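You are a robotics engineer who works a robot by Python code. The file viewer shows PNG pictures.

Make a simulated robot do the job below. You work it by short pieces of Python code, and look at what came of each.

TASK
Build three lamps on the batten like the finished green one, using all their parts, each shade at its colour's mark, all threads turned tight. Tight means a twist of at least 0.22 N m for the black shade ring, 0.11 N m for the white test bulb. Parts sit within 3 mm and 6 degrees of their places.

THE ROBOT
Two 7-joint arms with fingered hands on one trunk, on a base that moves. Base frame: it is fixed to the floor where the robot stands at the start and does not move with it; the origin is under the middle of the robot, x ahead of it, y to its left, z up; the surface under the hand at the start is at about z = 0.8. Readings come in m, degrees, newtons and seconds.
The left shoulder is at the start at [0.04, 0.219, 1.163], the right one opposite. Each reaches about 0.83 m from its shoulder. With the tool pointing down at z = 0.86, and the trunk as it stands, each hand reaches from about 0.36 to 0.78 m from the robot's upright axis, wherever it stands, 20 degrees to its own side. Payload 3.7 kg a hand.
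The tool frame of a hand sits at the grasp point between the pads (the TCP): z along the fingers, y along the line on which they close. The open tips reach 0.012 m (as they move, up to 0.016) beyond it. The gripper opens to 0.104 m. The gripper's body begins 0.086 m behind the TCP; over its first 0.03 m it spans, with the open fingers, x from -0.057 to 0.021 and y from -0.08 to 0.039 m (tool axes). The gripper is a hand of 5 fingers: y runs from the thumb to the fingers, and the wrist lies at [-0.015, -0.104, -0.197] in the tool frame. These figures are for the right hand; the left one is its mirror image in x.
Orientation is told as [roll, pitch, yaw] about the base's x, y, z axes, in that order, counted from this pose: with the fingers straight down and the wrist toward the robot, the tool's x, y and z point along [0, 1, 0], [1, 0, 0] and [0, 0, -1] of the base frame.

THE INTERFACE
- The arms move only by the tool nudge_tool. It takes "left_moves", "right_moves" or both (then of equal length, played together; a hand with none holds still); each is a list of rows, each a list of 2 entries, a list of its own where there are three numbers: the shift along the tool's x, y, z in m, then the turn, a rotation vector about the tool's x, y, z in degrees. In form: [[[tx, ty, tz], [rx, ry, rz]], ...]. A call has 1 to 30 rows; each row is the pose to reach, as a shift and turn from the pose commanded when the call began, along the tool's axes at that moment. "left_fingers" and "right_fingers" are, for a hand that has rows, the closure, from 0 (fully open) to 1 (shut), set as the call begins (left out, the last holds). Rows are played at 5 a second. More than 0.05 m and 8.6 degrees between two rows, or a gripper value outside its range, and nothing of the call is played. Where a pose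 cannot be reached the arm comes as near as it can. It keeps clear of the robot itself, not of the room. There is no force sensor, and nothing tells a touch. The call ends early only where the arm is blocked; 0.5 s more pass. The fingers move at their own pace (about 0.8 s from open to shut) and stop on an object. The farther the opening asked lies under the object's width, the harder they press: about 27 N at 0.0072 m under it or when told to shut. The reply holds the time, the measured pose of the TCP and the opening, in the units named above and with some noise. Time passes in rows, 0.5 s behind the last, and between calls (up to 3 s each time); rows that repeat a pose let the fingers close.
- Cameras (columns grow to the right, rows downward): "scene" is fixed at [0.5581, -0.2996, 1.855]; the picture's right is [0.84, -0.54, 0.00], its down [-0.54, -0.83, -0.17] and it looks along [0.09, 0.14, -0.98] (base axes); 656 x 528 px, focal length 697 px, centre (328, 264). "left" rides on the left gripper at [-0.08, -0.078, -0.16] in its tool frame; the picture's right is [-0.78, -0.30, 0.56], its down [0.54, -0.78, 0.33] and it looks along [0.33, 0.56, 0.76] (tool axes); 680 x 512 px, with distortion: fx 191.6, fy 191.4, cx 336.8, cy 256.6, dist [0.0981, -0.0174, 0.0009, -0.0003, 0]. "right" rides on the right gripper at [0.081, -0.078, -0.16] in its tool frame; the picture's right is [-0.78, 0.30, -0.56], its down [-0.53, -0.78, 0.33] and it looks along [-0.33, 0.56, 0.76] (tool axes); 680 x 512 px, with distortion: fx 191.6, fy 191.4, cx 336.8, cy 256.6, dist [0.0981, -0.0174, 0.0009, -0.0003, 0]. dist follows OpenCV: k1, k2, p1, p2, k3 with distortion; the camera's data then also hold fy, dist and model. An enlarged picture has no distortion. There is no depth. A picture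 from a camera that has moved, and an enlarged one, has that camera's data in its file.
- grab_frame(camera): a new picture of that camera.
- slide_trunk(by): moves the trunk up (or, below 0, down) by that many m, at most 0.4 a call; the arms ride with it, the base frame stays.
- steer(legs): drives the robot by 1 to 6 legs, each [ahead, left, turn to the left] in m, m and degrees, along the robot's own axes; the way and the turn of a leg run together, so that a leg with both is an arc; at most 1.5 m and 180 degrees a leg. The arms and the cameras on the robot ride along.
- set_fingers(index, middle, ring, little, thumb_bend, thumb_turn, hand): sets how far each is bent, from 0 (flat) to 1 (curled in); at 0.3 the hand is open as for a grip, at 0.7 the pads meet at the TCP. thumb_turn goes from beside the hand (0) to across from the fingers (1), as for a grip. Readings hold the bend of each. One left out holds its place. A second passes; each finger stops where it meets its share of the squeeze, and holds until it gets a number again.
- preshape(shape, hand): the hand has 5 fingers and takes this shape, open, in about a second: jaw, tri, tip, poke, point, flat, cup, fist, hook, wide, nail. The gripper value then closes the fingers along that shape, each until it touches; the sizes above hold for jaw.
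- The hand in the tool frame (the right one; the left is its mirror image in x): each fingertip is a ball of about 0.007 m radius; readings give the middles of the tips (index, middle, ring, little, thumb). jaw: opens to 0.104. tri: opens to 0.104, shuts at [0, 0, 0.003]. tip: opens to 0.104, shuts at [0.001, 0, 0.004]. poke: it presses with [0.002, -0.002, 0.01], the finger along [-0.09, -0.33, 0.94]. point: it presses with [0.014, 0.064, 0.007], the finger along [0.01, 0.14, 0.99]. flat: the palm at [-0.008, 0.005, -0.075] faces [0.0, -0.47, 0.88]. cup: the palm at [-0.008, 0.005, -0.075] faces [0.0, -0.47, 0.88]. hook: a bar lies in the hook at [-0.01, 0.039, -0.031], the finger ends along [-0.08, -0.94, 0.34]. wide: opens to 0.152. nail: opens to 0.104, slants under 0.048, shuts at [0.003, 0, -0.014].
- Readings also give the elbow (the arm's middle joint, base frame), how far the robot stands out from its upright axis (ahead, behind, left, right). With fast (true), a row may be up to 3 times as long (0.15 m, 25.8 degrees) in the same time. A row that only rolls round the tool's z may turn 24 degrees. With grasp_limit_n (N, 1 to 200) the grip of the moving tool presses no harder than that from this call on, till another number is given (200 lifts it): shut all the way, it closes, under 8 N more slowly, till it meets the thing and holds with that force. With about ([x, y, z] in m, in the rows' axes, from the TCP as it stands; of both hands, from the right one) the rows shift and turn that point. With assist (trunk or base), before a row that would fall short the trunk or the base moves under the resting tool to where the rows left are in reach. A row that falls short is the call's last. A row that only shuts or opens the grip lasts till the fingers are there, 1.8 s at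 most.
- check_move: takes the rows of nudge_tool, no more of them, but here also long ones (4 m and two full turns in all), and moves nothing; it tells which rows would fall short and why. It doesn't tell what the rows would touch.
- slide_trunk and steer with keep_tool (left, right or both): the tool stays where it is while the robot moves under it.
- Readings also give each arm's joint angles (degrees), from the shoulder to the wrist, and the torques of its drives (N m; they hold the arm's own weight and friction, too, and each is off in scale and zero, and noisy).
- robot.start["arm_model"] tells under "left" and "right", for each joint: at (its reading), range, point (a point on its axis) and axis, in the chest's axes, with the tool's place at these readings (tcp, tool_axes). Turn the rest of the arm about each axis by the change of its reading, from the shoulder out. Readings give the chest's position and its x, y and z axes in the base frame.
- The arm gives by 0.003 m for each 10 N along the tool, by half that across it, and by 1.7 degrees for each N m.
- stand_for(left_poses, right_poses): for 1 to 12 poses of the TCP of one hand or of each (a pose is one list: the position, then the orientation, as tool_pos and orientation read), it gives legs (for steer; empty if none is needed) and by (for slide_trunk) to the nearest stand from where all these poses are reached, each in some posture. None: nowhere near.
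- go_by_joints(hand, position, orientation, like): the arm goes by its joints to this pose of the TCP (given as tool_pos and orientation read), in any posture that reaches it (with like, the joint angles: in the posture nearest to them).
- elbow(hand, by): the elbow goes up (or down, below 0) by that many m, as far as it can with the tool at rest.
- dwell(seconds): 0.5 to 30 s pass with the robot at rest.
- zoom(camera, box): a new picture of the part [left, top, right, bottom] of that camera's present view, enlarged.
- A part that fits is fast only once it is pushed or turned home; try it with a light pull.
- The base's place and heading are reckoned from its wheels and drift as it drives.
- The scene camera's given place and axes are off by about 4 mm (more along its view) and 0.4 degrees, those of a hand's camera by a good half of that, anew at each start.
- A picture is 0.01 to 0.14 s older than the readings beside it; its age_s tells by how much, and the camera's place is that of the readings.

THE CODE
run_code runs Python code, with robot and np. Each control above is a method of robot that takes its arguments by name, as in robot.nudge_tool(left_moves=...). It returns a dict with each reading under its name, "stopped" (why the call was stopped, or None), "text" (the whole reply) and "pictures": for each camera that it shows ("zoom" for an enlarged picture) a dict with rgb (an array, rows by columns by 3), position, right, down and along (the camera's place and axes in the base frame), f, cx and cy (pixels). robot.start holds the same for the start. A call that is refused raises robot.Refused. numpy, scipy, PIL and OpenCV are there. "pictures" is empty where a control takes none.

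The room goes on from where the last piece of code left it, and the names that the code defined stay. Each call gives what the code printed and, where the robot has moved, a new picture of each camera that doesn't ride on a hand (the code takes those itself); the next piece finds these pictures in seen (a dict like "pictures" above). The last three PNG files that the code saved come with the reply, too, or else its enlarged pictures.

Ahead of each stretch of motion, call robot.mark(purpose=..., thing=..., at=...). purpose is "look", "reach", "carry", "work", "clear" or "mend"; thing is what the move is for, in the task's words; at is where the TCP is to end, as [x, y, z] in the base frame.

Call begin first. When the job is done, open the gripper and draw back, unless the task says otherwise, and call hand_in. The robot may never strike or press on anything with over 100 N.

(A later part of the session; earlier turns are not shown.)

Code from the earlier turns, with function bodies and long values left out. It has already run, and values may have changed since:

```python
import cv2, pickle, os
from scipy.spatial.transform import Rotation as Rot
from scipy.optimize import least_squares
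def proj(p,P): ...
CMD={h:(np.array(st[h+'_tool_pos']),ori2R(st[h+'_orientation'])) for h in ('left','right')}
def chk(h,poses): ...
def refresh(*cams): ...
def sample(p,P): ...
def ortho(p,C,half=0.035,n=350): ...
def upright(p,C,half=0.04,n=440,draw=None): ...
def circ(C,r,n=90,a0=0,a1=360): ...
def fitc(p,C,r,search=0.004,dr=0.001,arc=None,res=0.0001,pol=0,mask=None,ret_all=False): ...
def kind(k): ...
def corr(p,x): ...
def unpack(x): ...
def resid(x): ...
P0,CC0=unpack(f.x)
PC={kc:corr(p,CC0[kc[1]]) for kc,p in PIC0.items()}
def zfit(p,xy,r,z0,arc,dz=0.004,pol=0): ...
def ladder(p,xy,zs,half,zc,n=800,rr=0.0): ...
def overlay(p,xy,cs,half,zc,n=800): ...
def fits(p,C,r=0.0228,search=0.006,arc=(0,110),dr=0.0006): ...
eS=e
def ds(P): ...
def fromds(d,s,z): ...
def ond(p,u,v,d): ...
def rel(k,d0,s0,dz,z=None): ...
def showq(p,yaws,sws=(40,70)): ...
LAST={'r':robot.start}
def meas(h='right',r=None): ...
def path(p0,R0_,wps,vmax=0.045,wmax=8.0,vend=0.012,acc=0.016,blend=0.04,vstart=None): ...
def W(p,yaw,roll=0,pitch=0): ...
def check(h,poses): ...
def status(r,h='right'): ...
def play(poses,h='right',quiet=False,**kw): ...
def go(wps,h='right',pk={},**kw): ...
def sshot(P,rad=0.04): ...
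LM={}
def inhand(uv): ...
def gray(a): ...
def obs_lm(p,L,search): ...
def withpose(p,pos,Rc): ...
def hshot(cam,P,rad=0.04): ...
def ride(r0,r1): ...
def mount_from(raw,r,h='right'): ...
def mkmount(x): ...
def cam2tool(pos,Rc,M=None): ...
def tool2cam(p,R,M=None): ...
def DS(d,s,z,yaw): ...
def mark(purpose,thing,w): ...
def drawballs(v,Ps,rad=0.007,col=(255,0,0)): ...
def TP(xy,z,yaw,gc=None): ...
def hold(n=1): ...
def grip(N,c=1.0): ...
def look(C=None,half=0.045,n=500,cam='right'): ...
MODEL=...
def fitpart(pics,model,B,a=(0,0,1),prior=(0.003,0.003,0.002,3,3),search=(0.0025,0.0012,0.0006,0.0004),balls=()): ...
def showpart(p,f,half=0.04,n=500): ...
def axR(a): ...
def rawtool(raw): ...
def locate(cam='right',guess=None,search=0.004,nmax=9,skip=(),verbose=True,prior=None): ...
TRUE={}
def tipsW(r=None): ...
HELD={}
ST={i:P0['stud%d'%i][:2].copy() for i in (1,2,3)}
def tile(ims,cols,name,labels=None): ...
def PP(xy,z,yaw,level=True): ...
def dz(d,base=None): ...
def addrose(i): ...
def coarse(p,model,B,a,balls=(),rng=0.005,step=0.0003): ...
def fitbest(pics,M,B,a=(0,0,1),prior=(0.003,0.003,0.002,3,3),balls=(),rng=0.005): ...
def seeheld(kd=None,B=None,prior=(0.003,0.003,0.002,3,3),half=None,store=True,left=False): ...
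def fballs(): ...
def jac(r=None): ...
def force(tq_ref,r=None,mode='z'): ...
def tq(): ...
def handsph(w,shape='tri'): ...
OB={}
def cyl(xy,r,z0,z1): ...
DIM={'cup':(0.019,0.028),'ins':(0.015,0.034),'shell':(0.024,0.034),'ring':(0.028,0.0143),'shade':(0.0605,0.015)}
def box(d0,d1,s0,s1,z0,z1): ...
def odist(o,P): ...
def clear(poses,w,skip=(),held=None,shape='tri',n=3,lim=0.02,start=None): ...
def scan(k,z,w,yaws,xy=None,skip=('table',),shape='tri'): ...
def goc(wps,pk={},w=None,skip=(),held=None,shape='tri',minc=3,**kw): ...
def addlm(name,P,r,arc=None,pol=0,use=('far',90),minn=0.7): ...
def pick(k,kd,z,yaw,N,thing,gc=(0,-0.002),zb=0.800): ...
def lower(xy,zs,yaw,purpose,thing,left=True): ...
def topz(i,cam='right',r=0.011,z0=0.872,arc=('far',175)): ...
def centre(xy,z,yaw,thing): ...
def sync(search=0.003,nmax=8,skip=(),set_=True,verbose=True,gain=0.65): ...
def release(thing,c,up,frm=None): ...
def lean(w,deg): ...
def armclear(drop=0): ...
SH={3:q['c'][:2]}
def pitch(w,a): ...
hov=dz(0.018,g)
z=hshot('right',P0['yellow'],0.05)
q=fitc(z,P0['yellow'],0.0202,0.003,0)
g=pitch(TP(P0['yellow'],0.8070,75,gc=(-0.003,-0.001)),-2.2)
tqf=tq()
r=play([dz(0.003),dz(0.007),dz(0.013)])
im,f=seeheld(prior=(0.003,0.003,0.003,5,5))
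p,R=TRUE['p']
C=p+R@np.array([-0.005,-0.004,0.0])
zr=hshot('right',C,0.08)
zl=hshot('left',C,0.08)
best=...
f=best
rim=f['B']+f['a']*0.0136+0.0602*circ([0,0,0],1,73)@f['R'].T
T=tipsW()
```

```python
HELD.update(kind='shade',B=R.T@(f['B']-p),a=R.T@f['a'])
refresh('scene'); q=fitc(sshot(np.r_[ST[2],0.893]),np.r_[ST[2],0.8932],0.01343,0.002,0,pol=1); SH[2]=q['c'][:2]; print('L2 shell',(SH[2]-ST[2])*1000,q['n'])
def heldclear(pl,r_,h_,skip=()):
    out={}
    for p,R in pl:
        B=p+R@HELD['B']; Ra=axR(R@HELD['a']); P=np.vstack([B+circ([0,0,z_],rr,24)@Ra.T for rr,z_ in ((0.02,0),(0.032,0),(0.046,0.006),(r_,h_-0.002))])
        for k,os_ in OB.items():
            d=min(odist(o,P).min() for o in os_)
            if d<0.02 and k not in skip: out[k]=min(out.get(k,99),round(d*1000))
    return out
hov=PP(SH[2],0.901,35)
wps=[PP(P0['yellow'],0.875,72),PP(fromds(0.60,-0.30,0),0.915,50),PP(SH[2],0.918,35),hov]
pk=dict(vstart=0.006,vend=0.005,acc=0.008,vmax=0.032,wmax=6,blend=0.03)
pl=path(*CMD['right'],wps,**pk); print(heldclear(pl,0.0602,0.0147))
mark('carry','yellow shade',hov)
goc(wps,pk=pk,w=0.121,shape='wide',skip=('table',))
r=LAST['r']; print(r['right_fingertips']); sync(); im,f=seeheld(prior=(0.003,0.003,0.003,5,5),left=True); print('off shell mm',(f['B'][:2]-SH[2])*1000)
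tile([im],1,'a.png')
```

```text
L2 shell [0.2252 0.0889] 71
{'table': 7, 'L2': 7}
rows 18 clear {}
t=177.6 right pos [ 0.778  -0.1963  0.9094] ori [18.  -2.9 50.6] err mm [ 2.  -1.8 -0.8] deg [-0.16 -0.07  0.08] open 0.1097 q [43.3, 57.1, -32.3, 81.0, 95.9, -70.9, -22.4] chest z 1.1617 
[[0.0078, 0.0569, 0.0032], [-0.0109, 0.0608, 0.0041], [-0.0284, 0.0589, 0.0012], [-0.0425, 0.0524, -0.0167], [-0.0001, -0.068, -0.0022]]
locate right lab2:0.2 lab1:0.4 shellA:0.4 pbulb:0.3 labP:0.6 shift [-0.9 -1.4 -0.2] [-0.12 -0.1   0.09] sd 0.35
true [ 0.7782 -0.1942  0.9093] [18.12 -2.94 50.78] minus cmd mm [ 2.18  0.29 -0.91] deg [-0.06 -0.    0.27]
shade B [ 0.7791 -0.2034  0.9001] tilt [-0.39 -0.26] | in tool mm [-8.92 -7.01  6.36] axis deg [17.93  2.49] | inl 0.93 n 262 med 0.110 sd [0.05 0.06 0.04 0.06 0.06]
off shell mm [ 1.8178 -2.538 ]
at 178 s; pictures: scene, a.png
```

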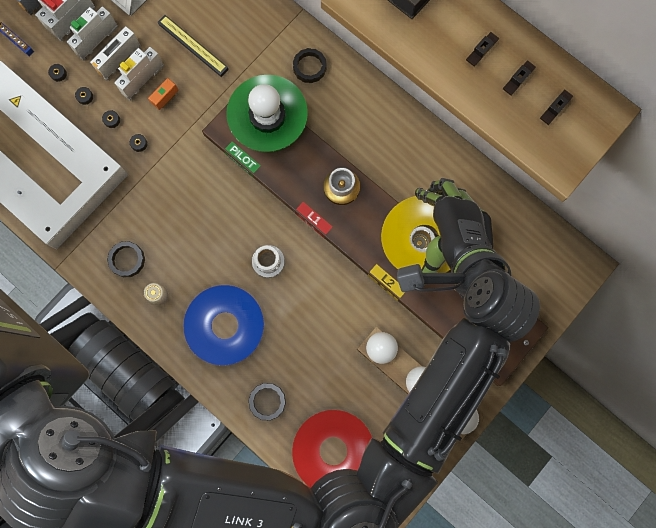

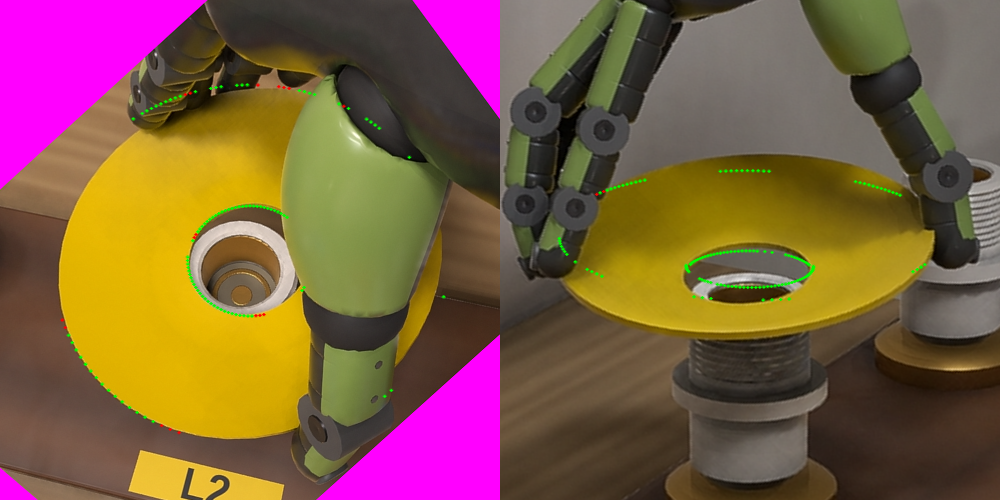

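```python
def fitshade(angles,cams=('right','left','scene')):
    p,R=TRUE['p']; C=p+R@(HELD['B']+HELD['a']*0.0135); refresh('scene')
    zs=[sshot(C,0.075) if c=='scene' else hshot(c,C,0.08) for c in cams]; best=None
    for a in angles:
        for b in (0,3):
            ax=R@np.array([np.sin(np.radians(a)),np.sin(np.radians(b)),-np.cos(np.radians(a))])
            for dzz in (0.002,-0.001):
                f=fitbest(zs,MODEL['shade'],C-ax*0.0135+[0,0,dzz],ax,prior=(0.004,0.004,0.004,6,6),balls=fballs())
                if f and (best is None or f['inl']*f['n']>best['inl']*best['n']): best=f
    f=best; print(f['B'],f['tilt'],f['inl'],f['n'],f['med'],R.T@(f['B']-p),np.degrees(np.arcsin(R.T@f['a']))[:2])
    T=tipsW()
    for i in (0,1,2,3,4):
        d=T[i]-f['B']; h=d@f['a']; print(i,'radius %.4f height over rim middle %.4f'%(np.linalg.norm(d-h*f['a']),h-0.0136))
    tile([showpart(z,f,0.08,600) for z in zs],3,'a.png'); return f
f=fitshade((22,26,30,34)); print('off',(f['B'][:2]-SH[2])*1000)
```

```text
[ 0.7799 -0.2027  0.8992] [-4.7619  6.0888] 0.9077568134171907 477 0.0757550835238493 [-0.0094 -0.006   0.0072] [25.524   4.5991]
0 radius 0.0633 height over rim middle 0.0025
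1 radius 0.0665 height over rim middle -0.0061
2 radius 0.0678 height over rim middle -0.0111
3 radius 0.0702 height over rim middle -0.0017
4 radius 0.0630 height over rim middle -0.0061
off [ 2.6549 -1.8563]
at 178 s; pictures: a.png
```

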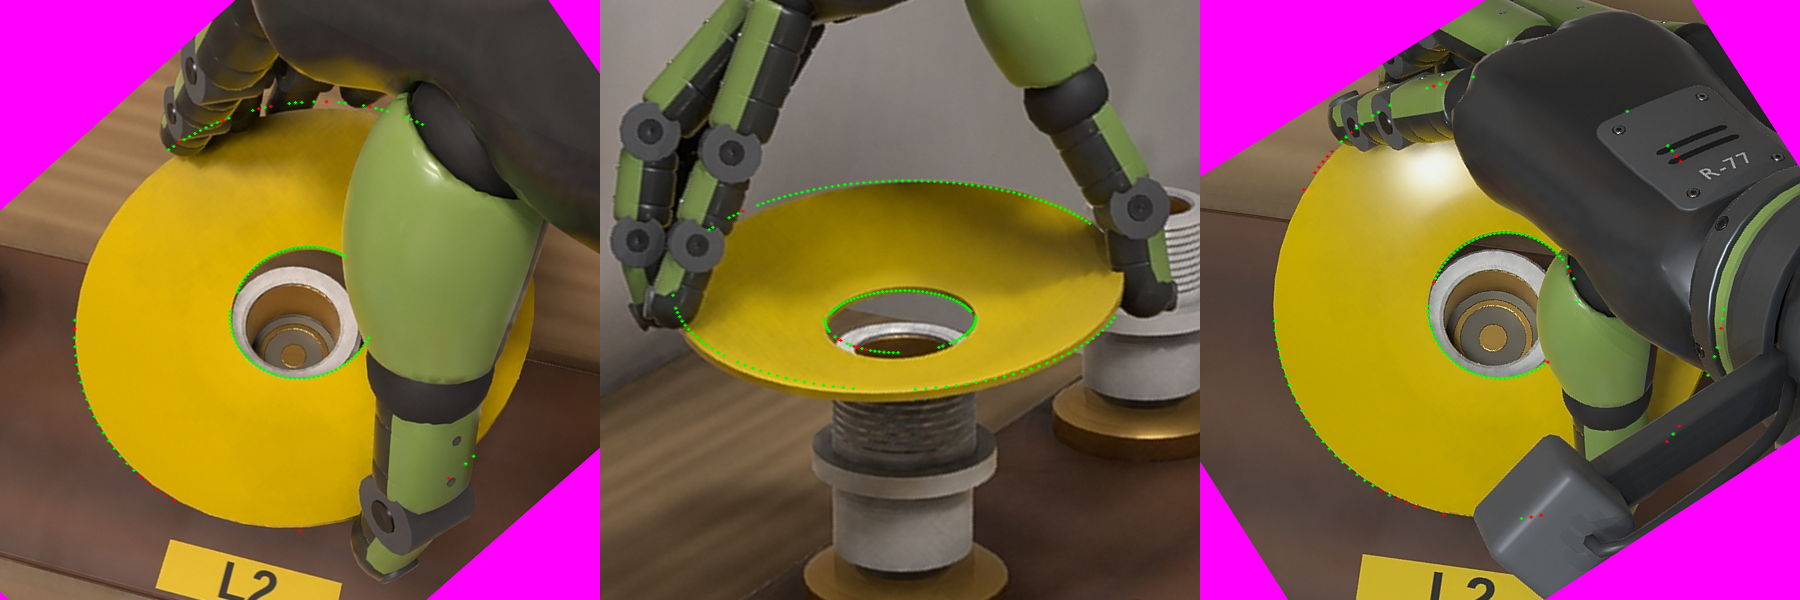

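```python
p,R=TRUE['p']; HELD.update(B=R.T@(f['B']-p),a=R.T@f['a'])
f=fitshade((25.5,27,28.5)); HELD.update(B=R.T@(f['B']-p),a=R.T@f['a'])
w=PP(SH[2],0.8965,35); rows=path(*CMD['right'],[w],wmax=5,vend=0.03,acc=0.03); print(len(rows),check('right',rows),clear(rows,0.121,shape='wide'))
mark('carry','yellow shade',w); play(rows); sync()
a0=np.degrees(np.arcsin(HELD['a'][0])); f=fitshade((a0-1,a0+1,a0+3)); print('off',(f['B'][:2]-SH[2])*1000)
```

```text
[ 0.78   -0.2025  0.8983] [-4.4455  6.9448] 0.921875 512 0.08953690287364445 [-0.0097 -0.0058  0.008 ] [25.7804  5.4465]
0 radius 0.0628 height over rim middle 0.0043
1 radius 0.0661 height over rim middle -0.0043
2 radius 0.0676 height over rim middle -0.0095
3 radius 0.0700 height over rim middle -0.0002
4 radius 0.0633 height over rim middle -0.0062
3 every row is in reach {}
t=178.5 right pos [ 0.7763 -0.1954  0.9086] ori [25.7 -5.4 49.4] err mm [ 0.  -1.4  0.1] deg [-0.17 -0.13 -0.35] open 0.1097 q [42.0, 55.4, -29.9, 75.1, 102.6, -72.9, -25.6] chest z 1.1617 
locate right lab2:2.3 r3:1.5 lab1:1.3 shellA:2.2 pbulb:0.9 labP:2.1 shift [-0.6 -2.  -1. ] [-0.26  0.05 -0.12] sd 0.3
true [ 0.7775 -0.1943  0.9091] [25.64 -5.14 49.77] minus cmd mm [ 1.26 -0.32  0.68] deg [-0.4  -0.    0.01]
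[ 0.7791 -0.201   0.8961] [-2.3497  1.5331] 0.9085820895522388 536 0.12212540831610569 [-0.0104 -0.0053  0.009 ] [28.3229  4.7871]
0 radius 0.0622 height over rim middle 0.0049
1 radius 0.0656 height over rim middle -0.0040
2 radius 0.0670 height over rim middle -0.0099
3 radius 0.0698 height over rim middle -0.0015
4 radius 0.0638 height over rim middle -0.0041
off [ 1.8433 -0.1252]
at 179 s; pictures: scene, a.png
```

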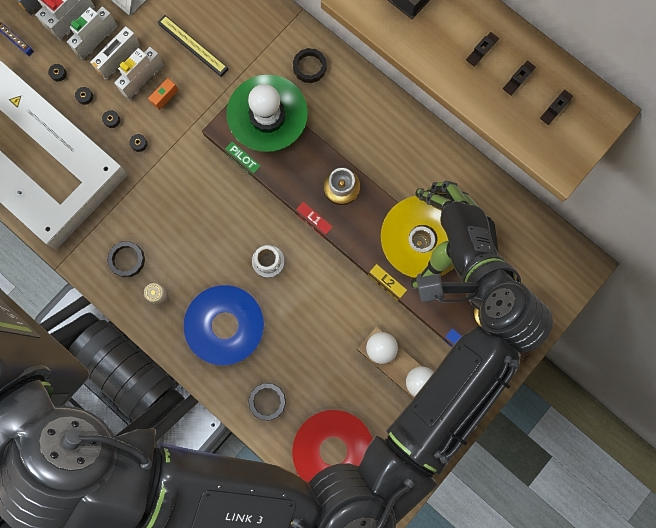

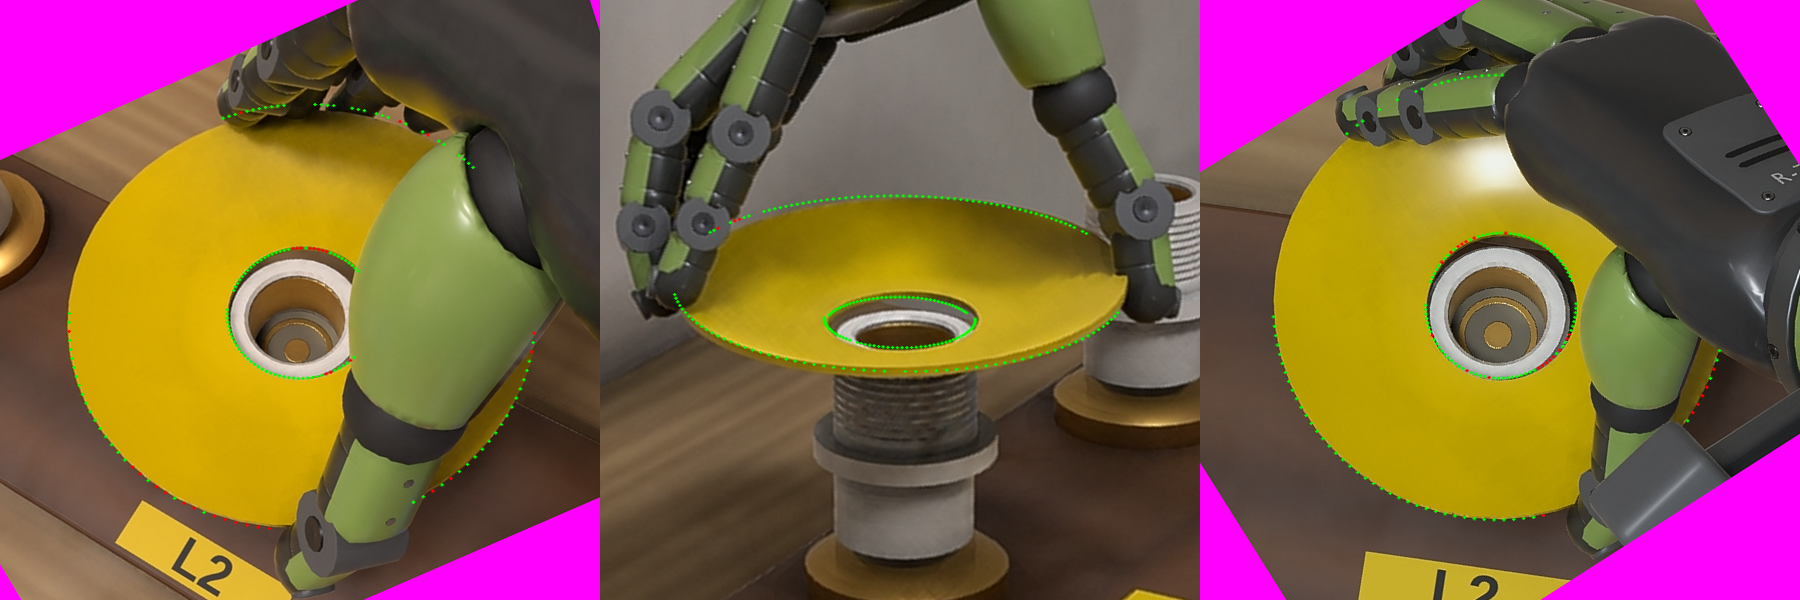

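```python
p,R=TRUE['p']; HELD.update(B=R.T@(f['B']-p),a=R.T@f['a']); tqf=tq()
rows=[PP(SH[2]-[0.0003,0],z,35) for z in (0.8952,0.893,0.890,0.885,0.878,0.872,0.868)]; print(check('right',rows),clear(rows,0.121,shape='wide'))
mark('carry','yellow shade',rows[-1]); r=play(rows); print(force(tqf),r['right_fingertips']); sync(set_=False)
a0=np.degrees(np.arcsin(HELD['a'][0])); f=fitshade((a0-2,a0,a0+2)); print('off',(f['B'][:2]-SH[2])*1000)
```

```text
every row is in reach {}
t=180.4 right pos [ 0.775  -0.1949  0.8808] ori [28.5 -4.9 49.3] err mm [-0.9 -0.4 -0.5] deg [ 0.13 -0.02 -0.47] open 0.1097 q [40.8, 53.8, -31.5, 70.7, 104.9, -72.1, -29.2] chest z 1.1616 
Fz 0.0 | F(robot axes) [ 0.2 -0.2 -0. ] [[0.0064, 0.0563, 0.0038], [-0.0109, 0.0608, 0.0041], [-0.0284, 0.0589, 0.0012], [-0.0425, 0.0524, -0.0167], [-0.0001, -0.068, -0.0022]]
locate right lab2:0.4 lab1:0.5 shellA:0.4 pbulb:0.2 labP:0.3 shift [-1.1 -1.   0.4] [ 0.   -0.08  0.05] sd 0.32
true [ 0.7757 -0.194   0.8804] [28.67 -4.88 49.52] minus cmd mm [-0.19  0.51 -0.92] deg [ 0.22  0.13 -0.23]
[ 0.7776 -0.2     0.8693] [-2.3696 -0.1948] 0.896551724137931 464 0.11856205478284233 [-0.0099 -0.0043  0.0069] [30.2975  3.1901]
0 radius 0.0612 height over rim middle 0.0006
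1 radius 0.0649 height over rim middle -0.0081
2 radius 0.0661 height over rim middle -0.0145
3 radius 0.0692 height over rim middle -0.0066
4 radius 0.0644 height over rim middle -0.0044
off [0.3791 0.8361]
at 180 s; pictures: scene, a.png
```

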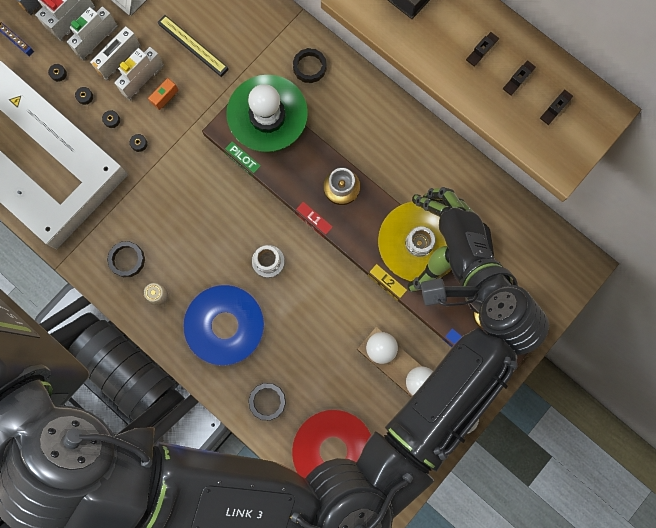

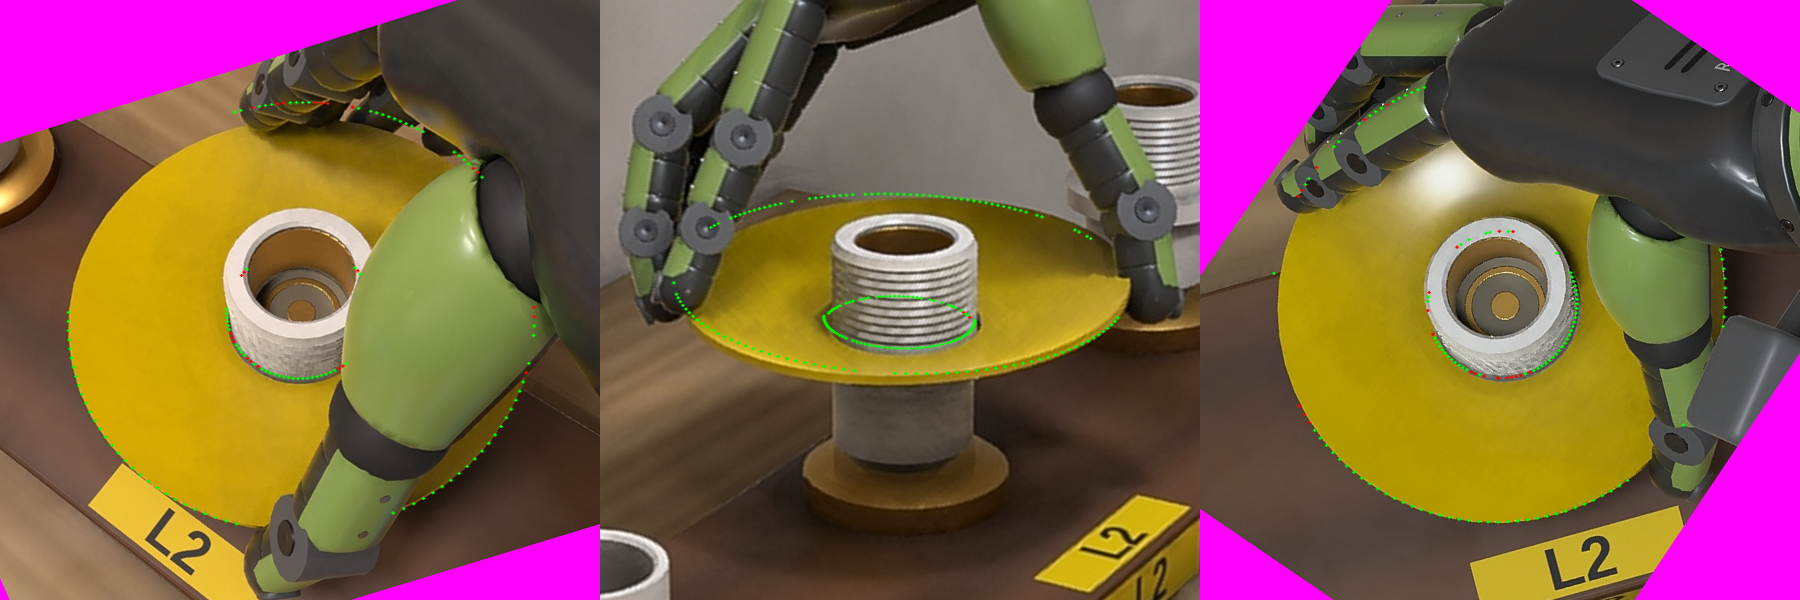

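```python
b=dz(-0.0015); w=TP(ST[2]+0.0*eS[:2],0.945,10); mark('clear','yellow shade',w)
pl=[b,b]+path(*b,[dz(0.03,b),w],vstart=0.008,blend=0.02); print(check('right',pl))
play(pl,fingers=0.05); sync()
OB['L2']+=[cyl(ST[2],0.0605,0.876,0.881),cyl(ST[2],0.046,0.868,0.875)]
C=np.r_[ST[2],0.875]; zs=[hshot('right',C,0.075),hshot('left',C,0.075)]
f=fitbest(zs,MODEL['shade'][:2],np.r_[ST[2],0.866],prior=(0.001,0.001,0.002,3,3),rng=0.001); print(f['B'][2],(f['B'][:2]-ST[2])*1000,f['tilt'],f['inl'])
tile([showpart(z,f,0.075,700) for z in zs],2,'a.png')
scan('ringC',0.8145,0.068,range(-60,0,10))
```

```text
every row is in reach
t=182.6 right pos [ 0.7757 -0.2023  0.9456] ori [ 0.1 -0.6 25.6] err mm [-1.3 -1.3  0.6] deg [ 0.35 -0.5  -0.39] open 0.1439 q [46.8, 64.4, -39.0, 106.3, 61.8, -69.9, 23.1] chest z 1.1616 
locate right lab2:0.2 lab1:0.1 s3:0.6 lab3:0.5 shift [-0.1 -1.2 -0.2] [-0.02 -0.07 -0.07] sd 0.48
true [ 0.7773 -0.202   0.9447] [ 0.22 -0.48 25.83] minus cmd mm [ 0.33 -0.98 -0.26] deg [ 0.41 -0.34 -0.15]
0.8658331735570687 [-0.0061 -0.3907] [ 0.0926 -0.0716] 0.9891304347826086
ringC -60 margin -- q4 None {'wall': 14, 'pilot': 16}
ringC -50 margin [2, 3, 4] q4 18 {'pilot': 16, 'wall': 17}
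ringC -40 margin [9, 12, 13] q4 36 {'wall': 12, 'pilot': 15}
ringC -30 margin [14, 17, 19] q4 45 {'wall': 7, 'pilot': 15}
ringC -20 margin [17, 21, 23] q4 51 {'wall': 5, 'pilot': 15}
ringC -10 margin [20, 25, 27] q4 56 {'wall': 3, 'pilot': 10}
at 183 s; pictures: scene, a.png
```

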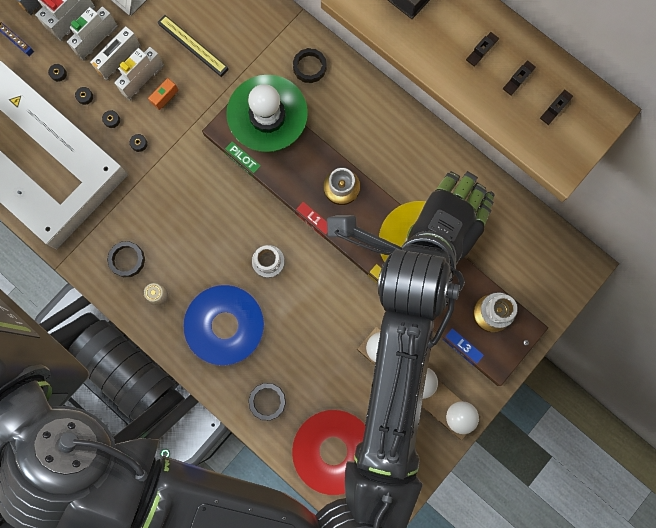

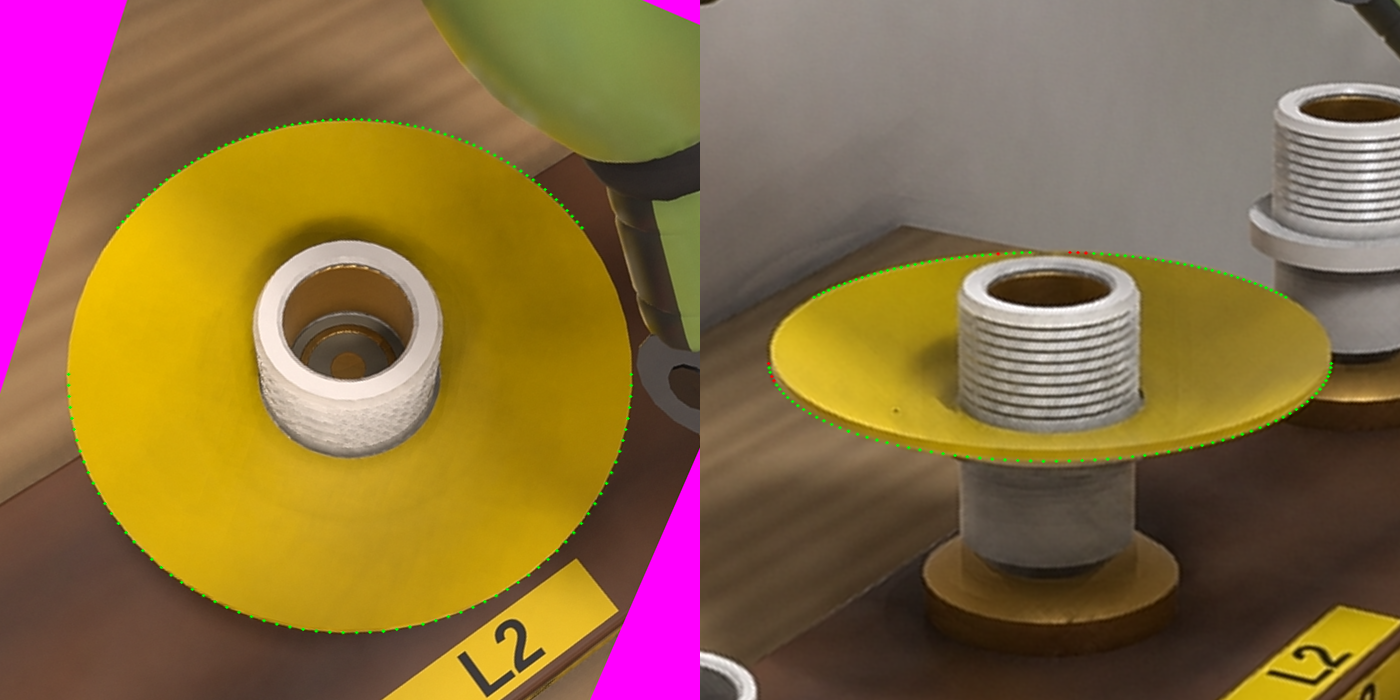

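```python
gR=lean(TP(P0['ringC'],0.8145,-40,gc=(0,-0.002)),1.5); hov=dz(0.022,gR)
mark('reach','black shade ring for L2',hov)
r=robot.preshape(shape='tri',hand='right'); LAST['r']=r
wps=[DS(0.735,-0.335,0.905,-22),lean(DS(0.805,-0.23,0.875,-38),1.5),dz(0.055,gR),hov]
goc(wps,pk=dict(vend=0.005,acc=0.012,blend=0.025,vmax=0.04),w=0.07,fingers=0.33)
print(armclear(0.022)); sync()
z,v=look(P0['ringC'],0.04,700)
tile([v['rgb'],ortho(z,P0['ringC'],0.035,700),look(CMD['right'][0]+[0,0,0.08],0.16,700,'left')[1]['rgb']],3,'a.png')
```

```text
rows 15 clear {'wall': 11, 'pilot': 12, 'ringC': 13}
t=187.2 right pos [0.8085 0.1398 0.834 ] ori [  0.7  -1.3 -24.3] err mm [ 0.2 -1.7 -2.5] deg [-0.3  -0.03 -0.28] open 0.0697 q [68.6, -7.3, -73.4, 42.8, 23.4, -85.6, 90.7] chest z 1.1645 
(array([ 0.5557, -0.0839,  1.0383]), {'pilot': 32})
locate right  shift [0. 0. 0.] [0. 0. 0.] sd 1.1
true [0.8087 0.1408 0.8347] [  0.7   -1.34 -24.07] minus cmd mm [ 0.34 -0.68 -1.83] deg [-0.32 -0.07 -0.06]
at 187 s; pictures: scene, a.png
```

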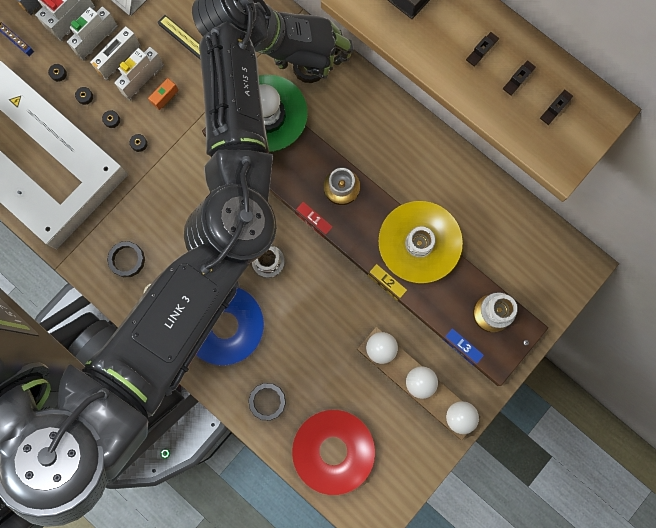

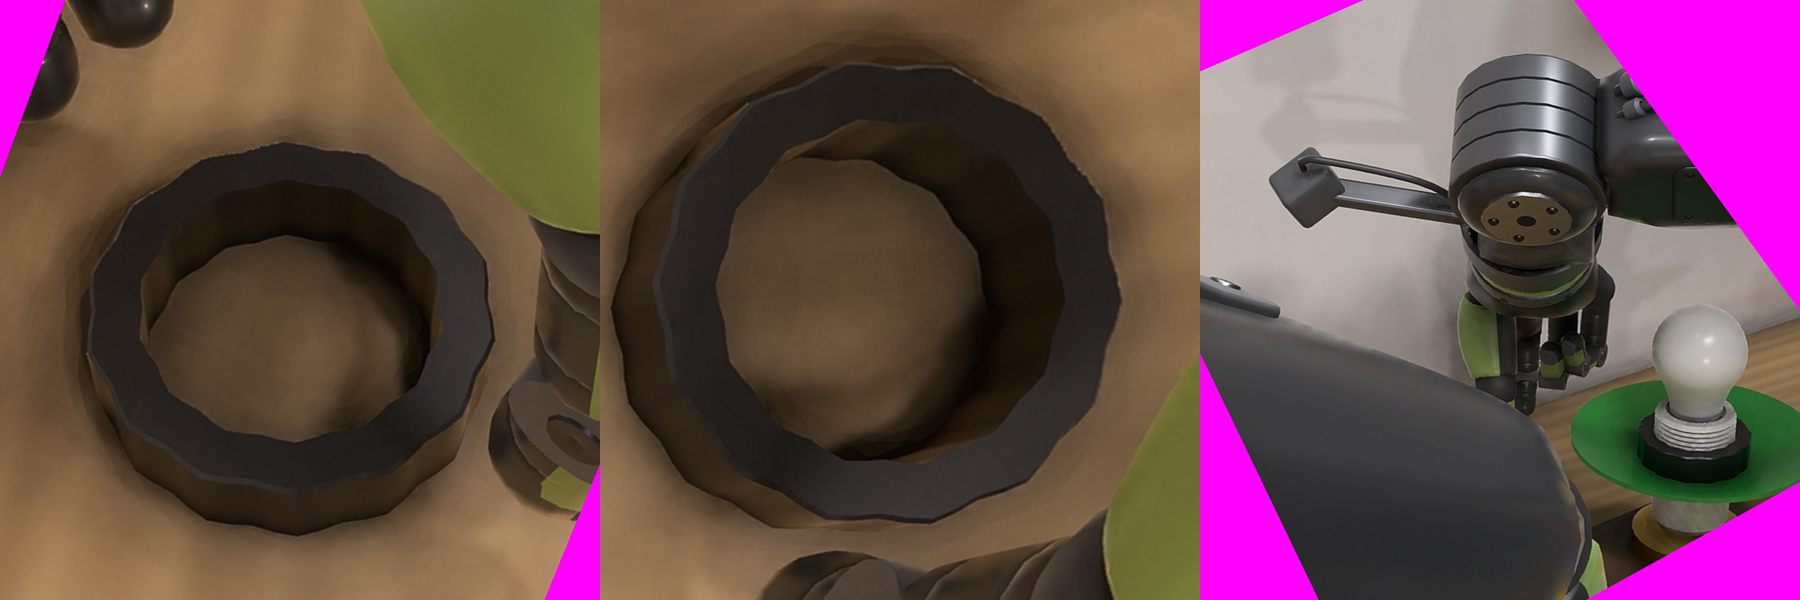

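```python
p=PC['ringB','scene']; t=np.radians(np.arange(0,360,1.0)); C=P0['ringB']
def profile(p,C,r0,w=0.0015):
    rr=r0+np.linspace(-w,w,61); P=C+rr[None,:,None]*np.stack([np.cos(t),np.sin(t),0*t],1)[:,None,:]
    I=cv2.GaussianBlur(sample(p,P).astype(np.float32),(0,0),1.5); g=np.linalg.norm(np.gradient(I,axis=1),axis=2); return rr[g.argmax(1)]
for r0 in (0.0201,0.0268):
    rr=profile(p,C,r0); F=np.fft.rfft(rr)/180; k=np.argsort(-np.abs(F[2:40]))[:3]+2; print(r0,rr.mean(),np.abs(F[1]),[(int(i),round(float(np.abs(F[i]))*1000,3),round(float(np.degrees(np.angle(F[i]))))) for i in k])
def fitpart(pics,model,B,a=(0,0,1),prior=(0.003,0.003,0.002,3,3),search=(0.0025,0.0012,0.0006,0.0004),balls=(),ph=0.0):
    pics=pics if isinstance(pics,list) else [pics]
    B=np.array(B,float); x0=np.r_[B,np.degrees(a[0]),np.degrees(a[1]),ph]; x=x0.copy(); prior=np.r_[prior,20]
    def pts(x,m,t,dr=0):
        R=axR([np.radians(x[3]),np.radians(x[4]),1]); n=np.stack([np.cos(t),np.sin(t),0*t],1)@R.T
        r=m[0]+dr+(m[5]*np.cos(NL*(t-np.radians(x[5]))) if len(m)>5 else 0*t)
        return x[:3]+R[:,2]*m[1]+r[:,None]*n
    ims=[cv2.GaussianBlur(p['rgb'].astype(np.float32),(0,0),1.0) for p in pics]
    for w in search:
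        E=[]
        for p,im in zip(pics,ims):
            v=p['position']-x[:3]; a0=np.arctan2(v[1],v[0]); D=np.linalg.norm(v); mpp=D/p['f']
            for mm in model:
                r,z,arc,hw,pol=mm[:5]
                n=int(np.clip(hw/180*r*2*np.pi/0.0012,14,70 if len(mm)==5 else 140)); t=a0+(np.pi if arc=='far' else 0)+np.radians(np.linspace(-hw,hw,n,endpoint=hw<180))
                uv=proj(p,pts(x,mm,t)); tg=proj(p,pts(x,mm,t+0.005))-uv; nn=np.c_[tg[:,1],-tg[:,0]]; nn/=np.linalg.norm(nn,axis=1)[:,None]
                nn*=np.sign(((proj(p,pts(x,mm,t,0.0005))-uv)*nn).sum(1))[:,None]
                k=np.arange(-w/mpp-1,w/mpp+1.01,0.25); S=uv[:,None]+k[None,:,None]*nn[:,None]-0.5
                I=cv2.remap(im,S[...,0].astype(np.float32),S[...,1].astype(np.float32),cv2.INTER_CUBIC,borderMode=cv2.BORDER_REPLICATE)
                g=(I[:,8:]-I[:,:-8])/2; m=np.linalg.norm(g,axis=2); kk=k[4:-4]
                if pol: m=m*(g.sum(2)*pol>0)
                j=(m*np.exp(-0.5*(kk*mpp/w)**2)).argmax(1); ok=(j>0)&(j<len(kk)-1)&(m[np.arange(n),j]>(2.5 if len(mm)==5 else 1.5))
                H,Wd=im.shape[:2]; ok&=(uv[:,0]>3)&(uv[:,1]>3)&(uv[:,0]<Wd-3)&(uv[:,1]<H-3)
                for Q,rad in balls:
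                    ok&=np.linalg.norm(uv-proj(p,Q)[0],axis=1)>rad*p['f']/np.linalg.norm(Q-p['position'])
                if ok.any(): E.append((p,mm,t[ok],(uv+kk[j][:,None]*nn)[ok],nn[ok],mpp))
        def res(x): return np.concatenate([((proj(p,pts(x,mm,t))-u)*nn).sum(1)*mpp/0.00015 for p,mm,t,u,nn,mpp in E])
        for it in range(5):
            e=res(x); wt=1/np.sqrt(1+(e/max(1,w/0.0006))**2)
            f=least_squares(lambda y:np.r_[res(y)*wt*0.4,(y-x0)/prior],x,x_scale=[1e-3]*3+[1,1,1],max_nfev=4); x=f.x
    e=res(x); R=axR([np.radians(x[3]),np.radians(x[4]),1]); sd=np.sqrt(np.diag(np.linalg.inv(f.jac.T@f.jac)))
    return dict(B=x[:3],a=R[:,2],tilt=x[3:5],ph=x[5],inl=float((np.abs(e)<1.5).mean()),n=len(e),med=float(np.median(np.abs(e))*0.15),sd=sd[:5],E=[(p,pts(x,mm,t),u,nn,mpp) for p,mm,t,u,nn,mpp in E],model=model,R=R)
def showpart(p,f,half=0.04,n=500):
    zc=np.mean([m[1] for m in f['model']]); v=upright(p,f['B']+f['a']*zc,half,n); im=v['rgb'].copy()
    for q,P,u,nn,mpp in f['E']:
        if q is not p: continue
        e=np.abs(((proj(p,P)-u)*nn).sum(1)*mpp)
        for w_,ee in zip(proj(v,P),e): cv2.circle(im,(int(w_[0]*16-8),int(w_[1]*16-8)),16,(0,255,0) if ee<0.00022 else (255,0,0),-1,cv2.LINE_AA,4)
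    return im
```

```text
0.0201 0.019946111111111112 4.131710401484238e-05 [(14, 0.303, 156), (3, 0.009, -64), (21, 0.009, 180)]
0.0268 0.026410277777777776 4.3652633475359105e-05 [(14, 0.43, 157), (6, 0.022, -60), (15, 0.022, -26)]
at 187 s; pictures: none, as the robot has not moved
```

```python
NL=14
MODEL['ring']=[(0.01995,0.0143,None,180,0,0.0003),(0.02655,0.0143,'far',85,0,0.00043),(0.0269,0.0005,'near',60,0,0.00045),(0.0264,0.0143,'near',75,0,0.00043)]
def fitbest(pics,M,B,a=(0,0,1),prior=(0.003,0.003,0.002,3,3),balls=(),rng=0.005):
    pics=pics if isinstance(pics,list) else [pics]; best=None; lob=len(M[0])>5
    for B0 in coarse(pics[0],[m[:5] for m in M],np.array(B,float),a,rng=rng):
        for ph in ((0,8.6,17.1) if lob else (0,)):
            try: f=fitpart(pics,M,B0,a,prior=prior,balls=balls,search=(0.0014,0.001,0.0007,0.0005,0.0004),ph=ph)
            except Exception as e: continue
            if best is None or f['inl']*f['n']>best['inl']*best['n']: best=f
    return best
f=fitbest(z,MODEL['ring'],np.r_[P0['ringC'][:2],0.8],balls=fballs()); print((f['B']-np.r_[P0['ringC'][:2],0.8])*1000,f['tilt'],f['ph'],f['inl'],f['n'],f['med'],f['sd']); im0=showpart(z,f)
err=f['B']-np.r_[P0['ringC'][:2],0.8]
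CMD['right']=(CMD['right'][0]-0.5*err,CMD['right'][1])
mark('reach','black shade ring for L2',gR)
goc([gR],pk=dict(vend=0.004,acc=0.008),quiet=True)
grip(12); OB.pop('ringC'); sync(set_=False)
im,f=seeheld('ring',np.r_[P0['ringC'][:2],0.8]); print(f['ph'])
tile([im0,im],2,'a.png')
```

```text
[ 0.9225  0.9395 -0.2801] [0.2883 0.2243] 10.432092451477528 0.985239852398524 271 0.058630789854845815 [0.0001 0.0002 0.0003 0.2705 0.2393]
t=190.3 right pos [0.8068 0.1409 0.8151] ori [  0.7  -1.3 -24.4] err mm [-1.5 -0.6  0.6] deg [-0.3  -0.03 -0.38] open 0.0469 q [69.7, -7.8, -80.3, 40.4, 29.0, -82.3, 93.6] chest z 1.1615 
[[0.0095, 0.0298, 0.0031], [-0.009, 0.0287, 0.0035], [-0.0251, -0.0069, -0.0549], [-0.0357, -0.009, -0.0625], [0.0004, -0.0344, 0.0025]] [0.52, 0.53, 0.95, 0.96, 0.5, 1.0]
locate right  shift [0. 0. 0.] [0. 0. 0.] sd 1.1
true [0.806  0.1419 0.814 ] [  0.67  -1.33 -24.13] minus cmd mm [-2.33  0.39 -0.49] deg [-0.34 -0.05 -0.11]
ring B [0.8035 0.145  0.7988] tilt [0.08 0.13] | in tool mm [ 1.68 -3.86 15.16] axis deg [0.82 1.35] | inl 0.96 n 234 med 0.051 sd [0.11 0.19 0.27 0.31 0.25]
11.625554274790394
at 190 s; pictures: scene, a.png
```

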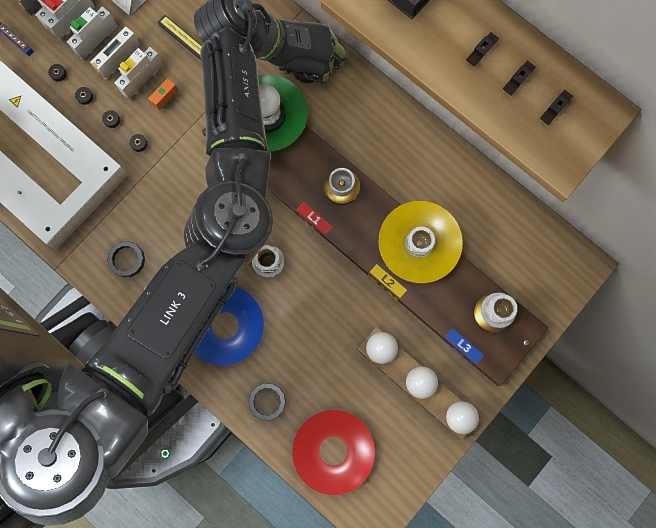

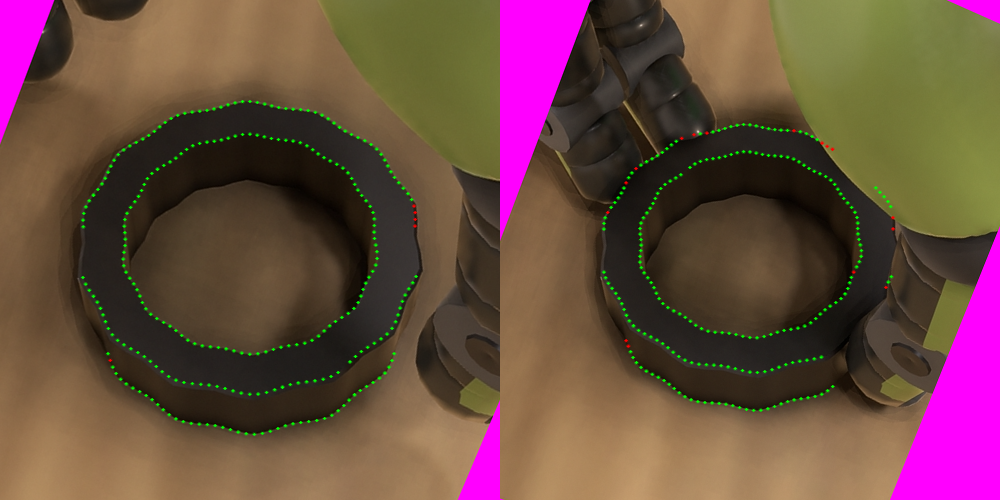

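```python
DIM['ring']=(0.0275,0.0143)
hov=PP(SH[2],0.898,80)
wps=[dz(0.058),PP(fromds(0.803,-0.22,0),0.862,-38),PP(fromds(0.735,-0.315,0),0.895,-10),PP(SH[2]+0.02*eS[:2],0.918,60),PP(SH[2],0.913,80),hov]
mark('carry','black shade ring for L2',hov)
goc(wps,pk=dict(vstart=0.006,vend=0.005,acc=0.012,blend=0.025,vmax=0.04),w=0.054,held=DIM['ring'],skip=('table',))
print(LAST['r']['right_fingertips']); sync(); im,f=seeheld(); print('off shell mm',(f['B'][:2]-SH[2])*1000,f['ph'])
print([l for l in LAST['r']['text'].split('\n') if 'allow' in l])
tile([im,look(f['B'],0.05,500,'left')[1]['rgb']],2,'a.png')
```

```text
rows 24 clear {'L2': 4, 'pilot': 14, 'wall': 14, 'shelf': 18}
t=196.0 right pos [ 0.778  -0.1981  0.9136] ori [ 1.  -1.1 95.6] err mm [-0.8 -0.9  0.4] deg [-0.27  0.15 -0.37] open 0.0436 q [69.5, 56.3, -66.6, 69.5, 113.6, -79.3, -71.6] chest z 1.1638 
[[0.0086, 0.0289, 0.0046], [-0.0077, 0.0273, 0.0035], [-0.0248, -0.0037, -0.0662], [-0.037, -0.0067, -0.0706], [-0.0002, -0.0322, 0.0032]]
locate right bulb1:0.8 lab2:0.8 r2:3.4 lab1:0.6 shellA:0.4 blue:1.5 pbulb:0.5 labP:0.8 shift [-0.4 -1.6  0.6] [-0.11 -0.12  0.04] sd 0.26
true [ 0.777  -0.1963  0.9129] [ 1.15 -1.11 95.78] minus cmd mm [-1.81  0.94 -0.35] deg [-0.28  0.3  -0.19]
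ring B [ 0.775  -0.1993  0.8975] tilt [ 0.62 -0.03] | in tool mm [ 1.99 -3.15 15.3 ] axis deg [0.53 1.01] | inl 0.97 n 208 med 0.073 sd [0.14 0.18 0.28 0.29 0.31]
off shell mm [-2.2721  1.5532] 3.9085562098858424
["right joints allow a turn about the tool's z of: [230.0, -100.0]"]
at 196 s; pictures: scene, a.png
```

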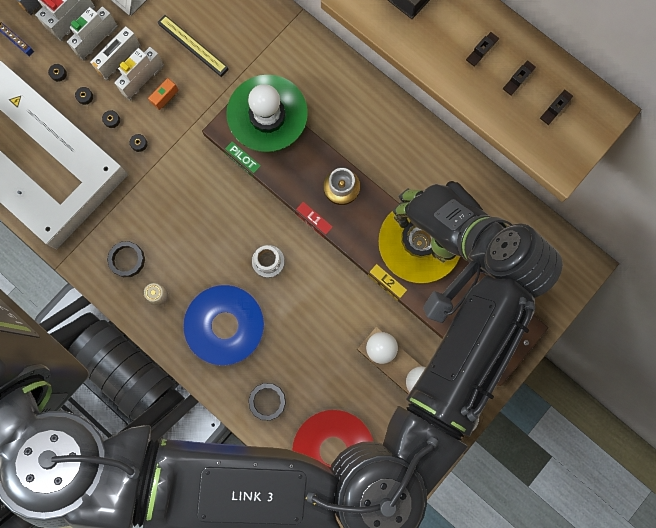

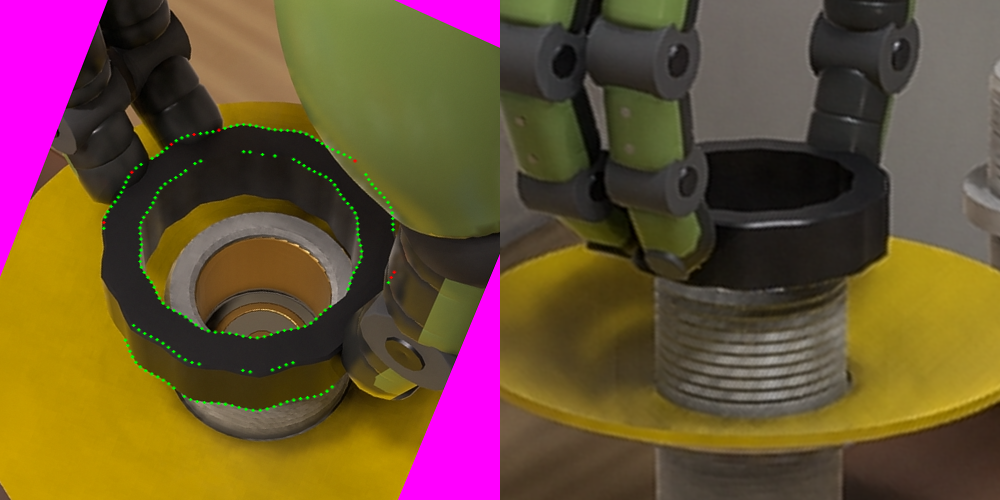

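```python
LM.pop('r2',None)
im,f=centre(SH[2],0.8957,80,'black shade ring for L2'); tqf=tq()
if np.linalg.norm(f['B'][:2]-SH[2])<0.0018:
    f=lower(SH[2],(0.894,0.892,0.890,0.888,0.886),80,'carry','black shade ring for L2')
```

```text
locate right bulb1:0.4 lab2:0.1 lab1:0.1 shellA:0.3 blue:2.3 pbulb:0.4 labP:0.6 insA:0.6 shift [-1.2 -1.5  1.2] [ 0.05 -0.06  0.06] sd 0.21
true [ 0.7796 -0.1969  0.9101] [ 0.58 -1.1  96.15] minus cmd mm [ 0.58  0.85 -0.93] deg [0.08 0.06 0.17]
ring B [ 0.7773 -0.1998  0.8945] tilt [-0.48 -0.15] | in tool mm [ 2.46 -2.84 15.59] axis deg [1.07 1.  ] | inl 0.95 n 209 med 0.062 sd [0.14 0.18 0.28 0.3  0.3 ]
off mm [0.064  1.1226]
t=198.0 right pos [ 0.7788 -0.1992  0.9032] ori [ 0.9 -1.4 95.9] err mm [-0.9 -1.2  1.6] deg [ 0.41 -0.13 -0.08] open 0.0434 q [68.2, 55.7, -66.4, 68.1, 113.6, -78.8, -73.6] chest z 1.1638 
Fz 0.3 | F(robot axes) [0.1 0.1 0.2]
locate right bulb1:0.7 lab2:0.4 lab1:0.3 shellA:0.4 blue:2.2 pbulb:0.6 labP:0.4 insA:0.9 shift [-1.6 -0.8  0.3] [-0.01 -0.06  0.  ] sd 0.2
true [ 0.779  -0.1977  0.901 ] [ 1.   -1.42 96.13] minus cmd mm [-0.75  0.32 -0.58] deg [ 0.42 -0.03  0.15]
ring B [ 0.777  -0.2004  0.8853] tilt [-0.09 -0.28] | in tool mm [ 1.94 -2.81 15.67] axis deg [1.12 1.15] | inl 0.93 n 207 med 0.075 sd [0.14 0.19 0.29 0.31 0.31]
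off mm [-0.2136  0.5178]
at 198 s; pictures: scene, a.png
```

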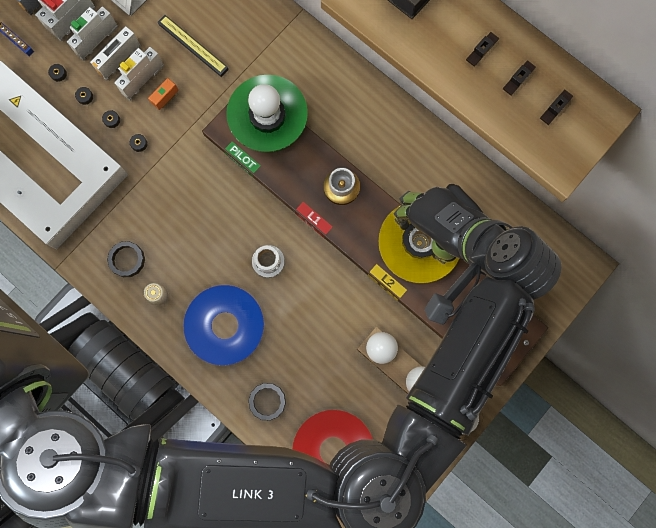

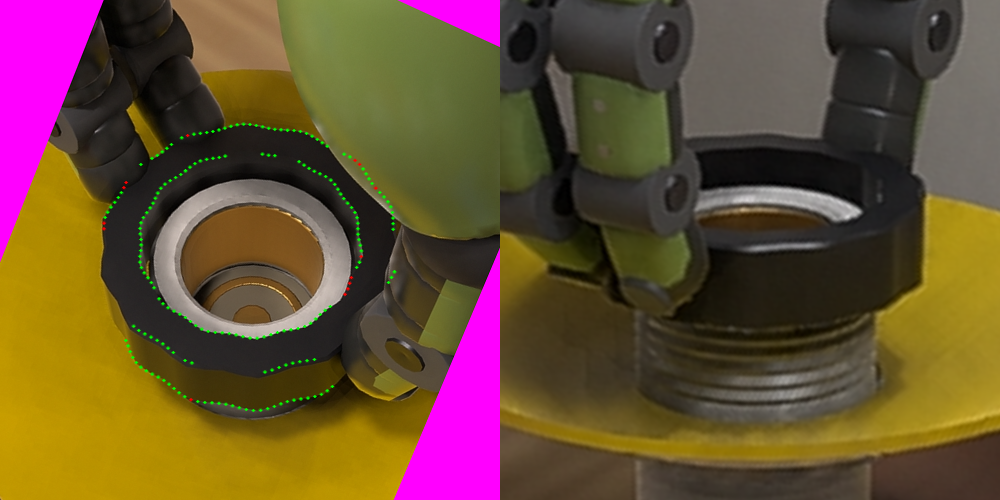

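```python
f=lower(SH[2],(0.883,0.879,0.876,0.873),80,'carry','black shade ring for L2'); print(force(tqf))
refresh('scene')
for k in ('blue','red'):
    q=fitc(sshot(LM[k]['P'],0.07),np.r_[LM[k]['P'][:2],0.802],0.0202,0.003,0); print(k,(q['c'][:2]-LM[k]['P'][:2])*1000,q['n'])
```

```text
t=199.1 right pos [ 0.7799 -0.1985  0.894 ] ori [ 0.8 -1.3 95.9] err mm [ 0.2 -0.5  5.4] deg [ 0.32 -0.24 -0.08] open 0.0433 q [68.8, 55.5, -69.0, 67.2, 114.8, -77.3, -74.7] chest z 1.1651 
Fz 4.8 | F(robot axes) [ 0.4 -1.7  5.4]
locate right bulb1:0.1 lab2:0.2 lab1:0.4 shellA:0.7 pbulb:0.1 labP:0.3 shift [-0.4 -1.3  0.5] [ 0.07  0.06 -0.01] sd 0.28
true [ 0.7793 -0.1976  0.8922] [ 0.96 -1.29 96.03] minus cmd mm [-0.43  0.42  3.6 ] deg [ 0.3  -0.08  0.05]
ring B [ 0.7782 -0.1991  0.8748] tilt [-2.4  -1.24] | in tool mm [ 0.97 -1.79 17.35] axis deg [3.48 0.31] | inl 0.81 n 197 med 0.121 sd [0.16 0.21 0.32 0.35 0.39]
off mm [0.9293 1.7389]
Fz 5.1 | F(robot axes) [ 0.4 -1.6  5.6]
blue [-0.0768  0.054 ] 70
red [-0.0073 -0.136 ] 46
at 199 s; pictures: scene, a.png
```

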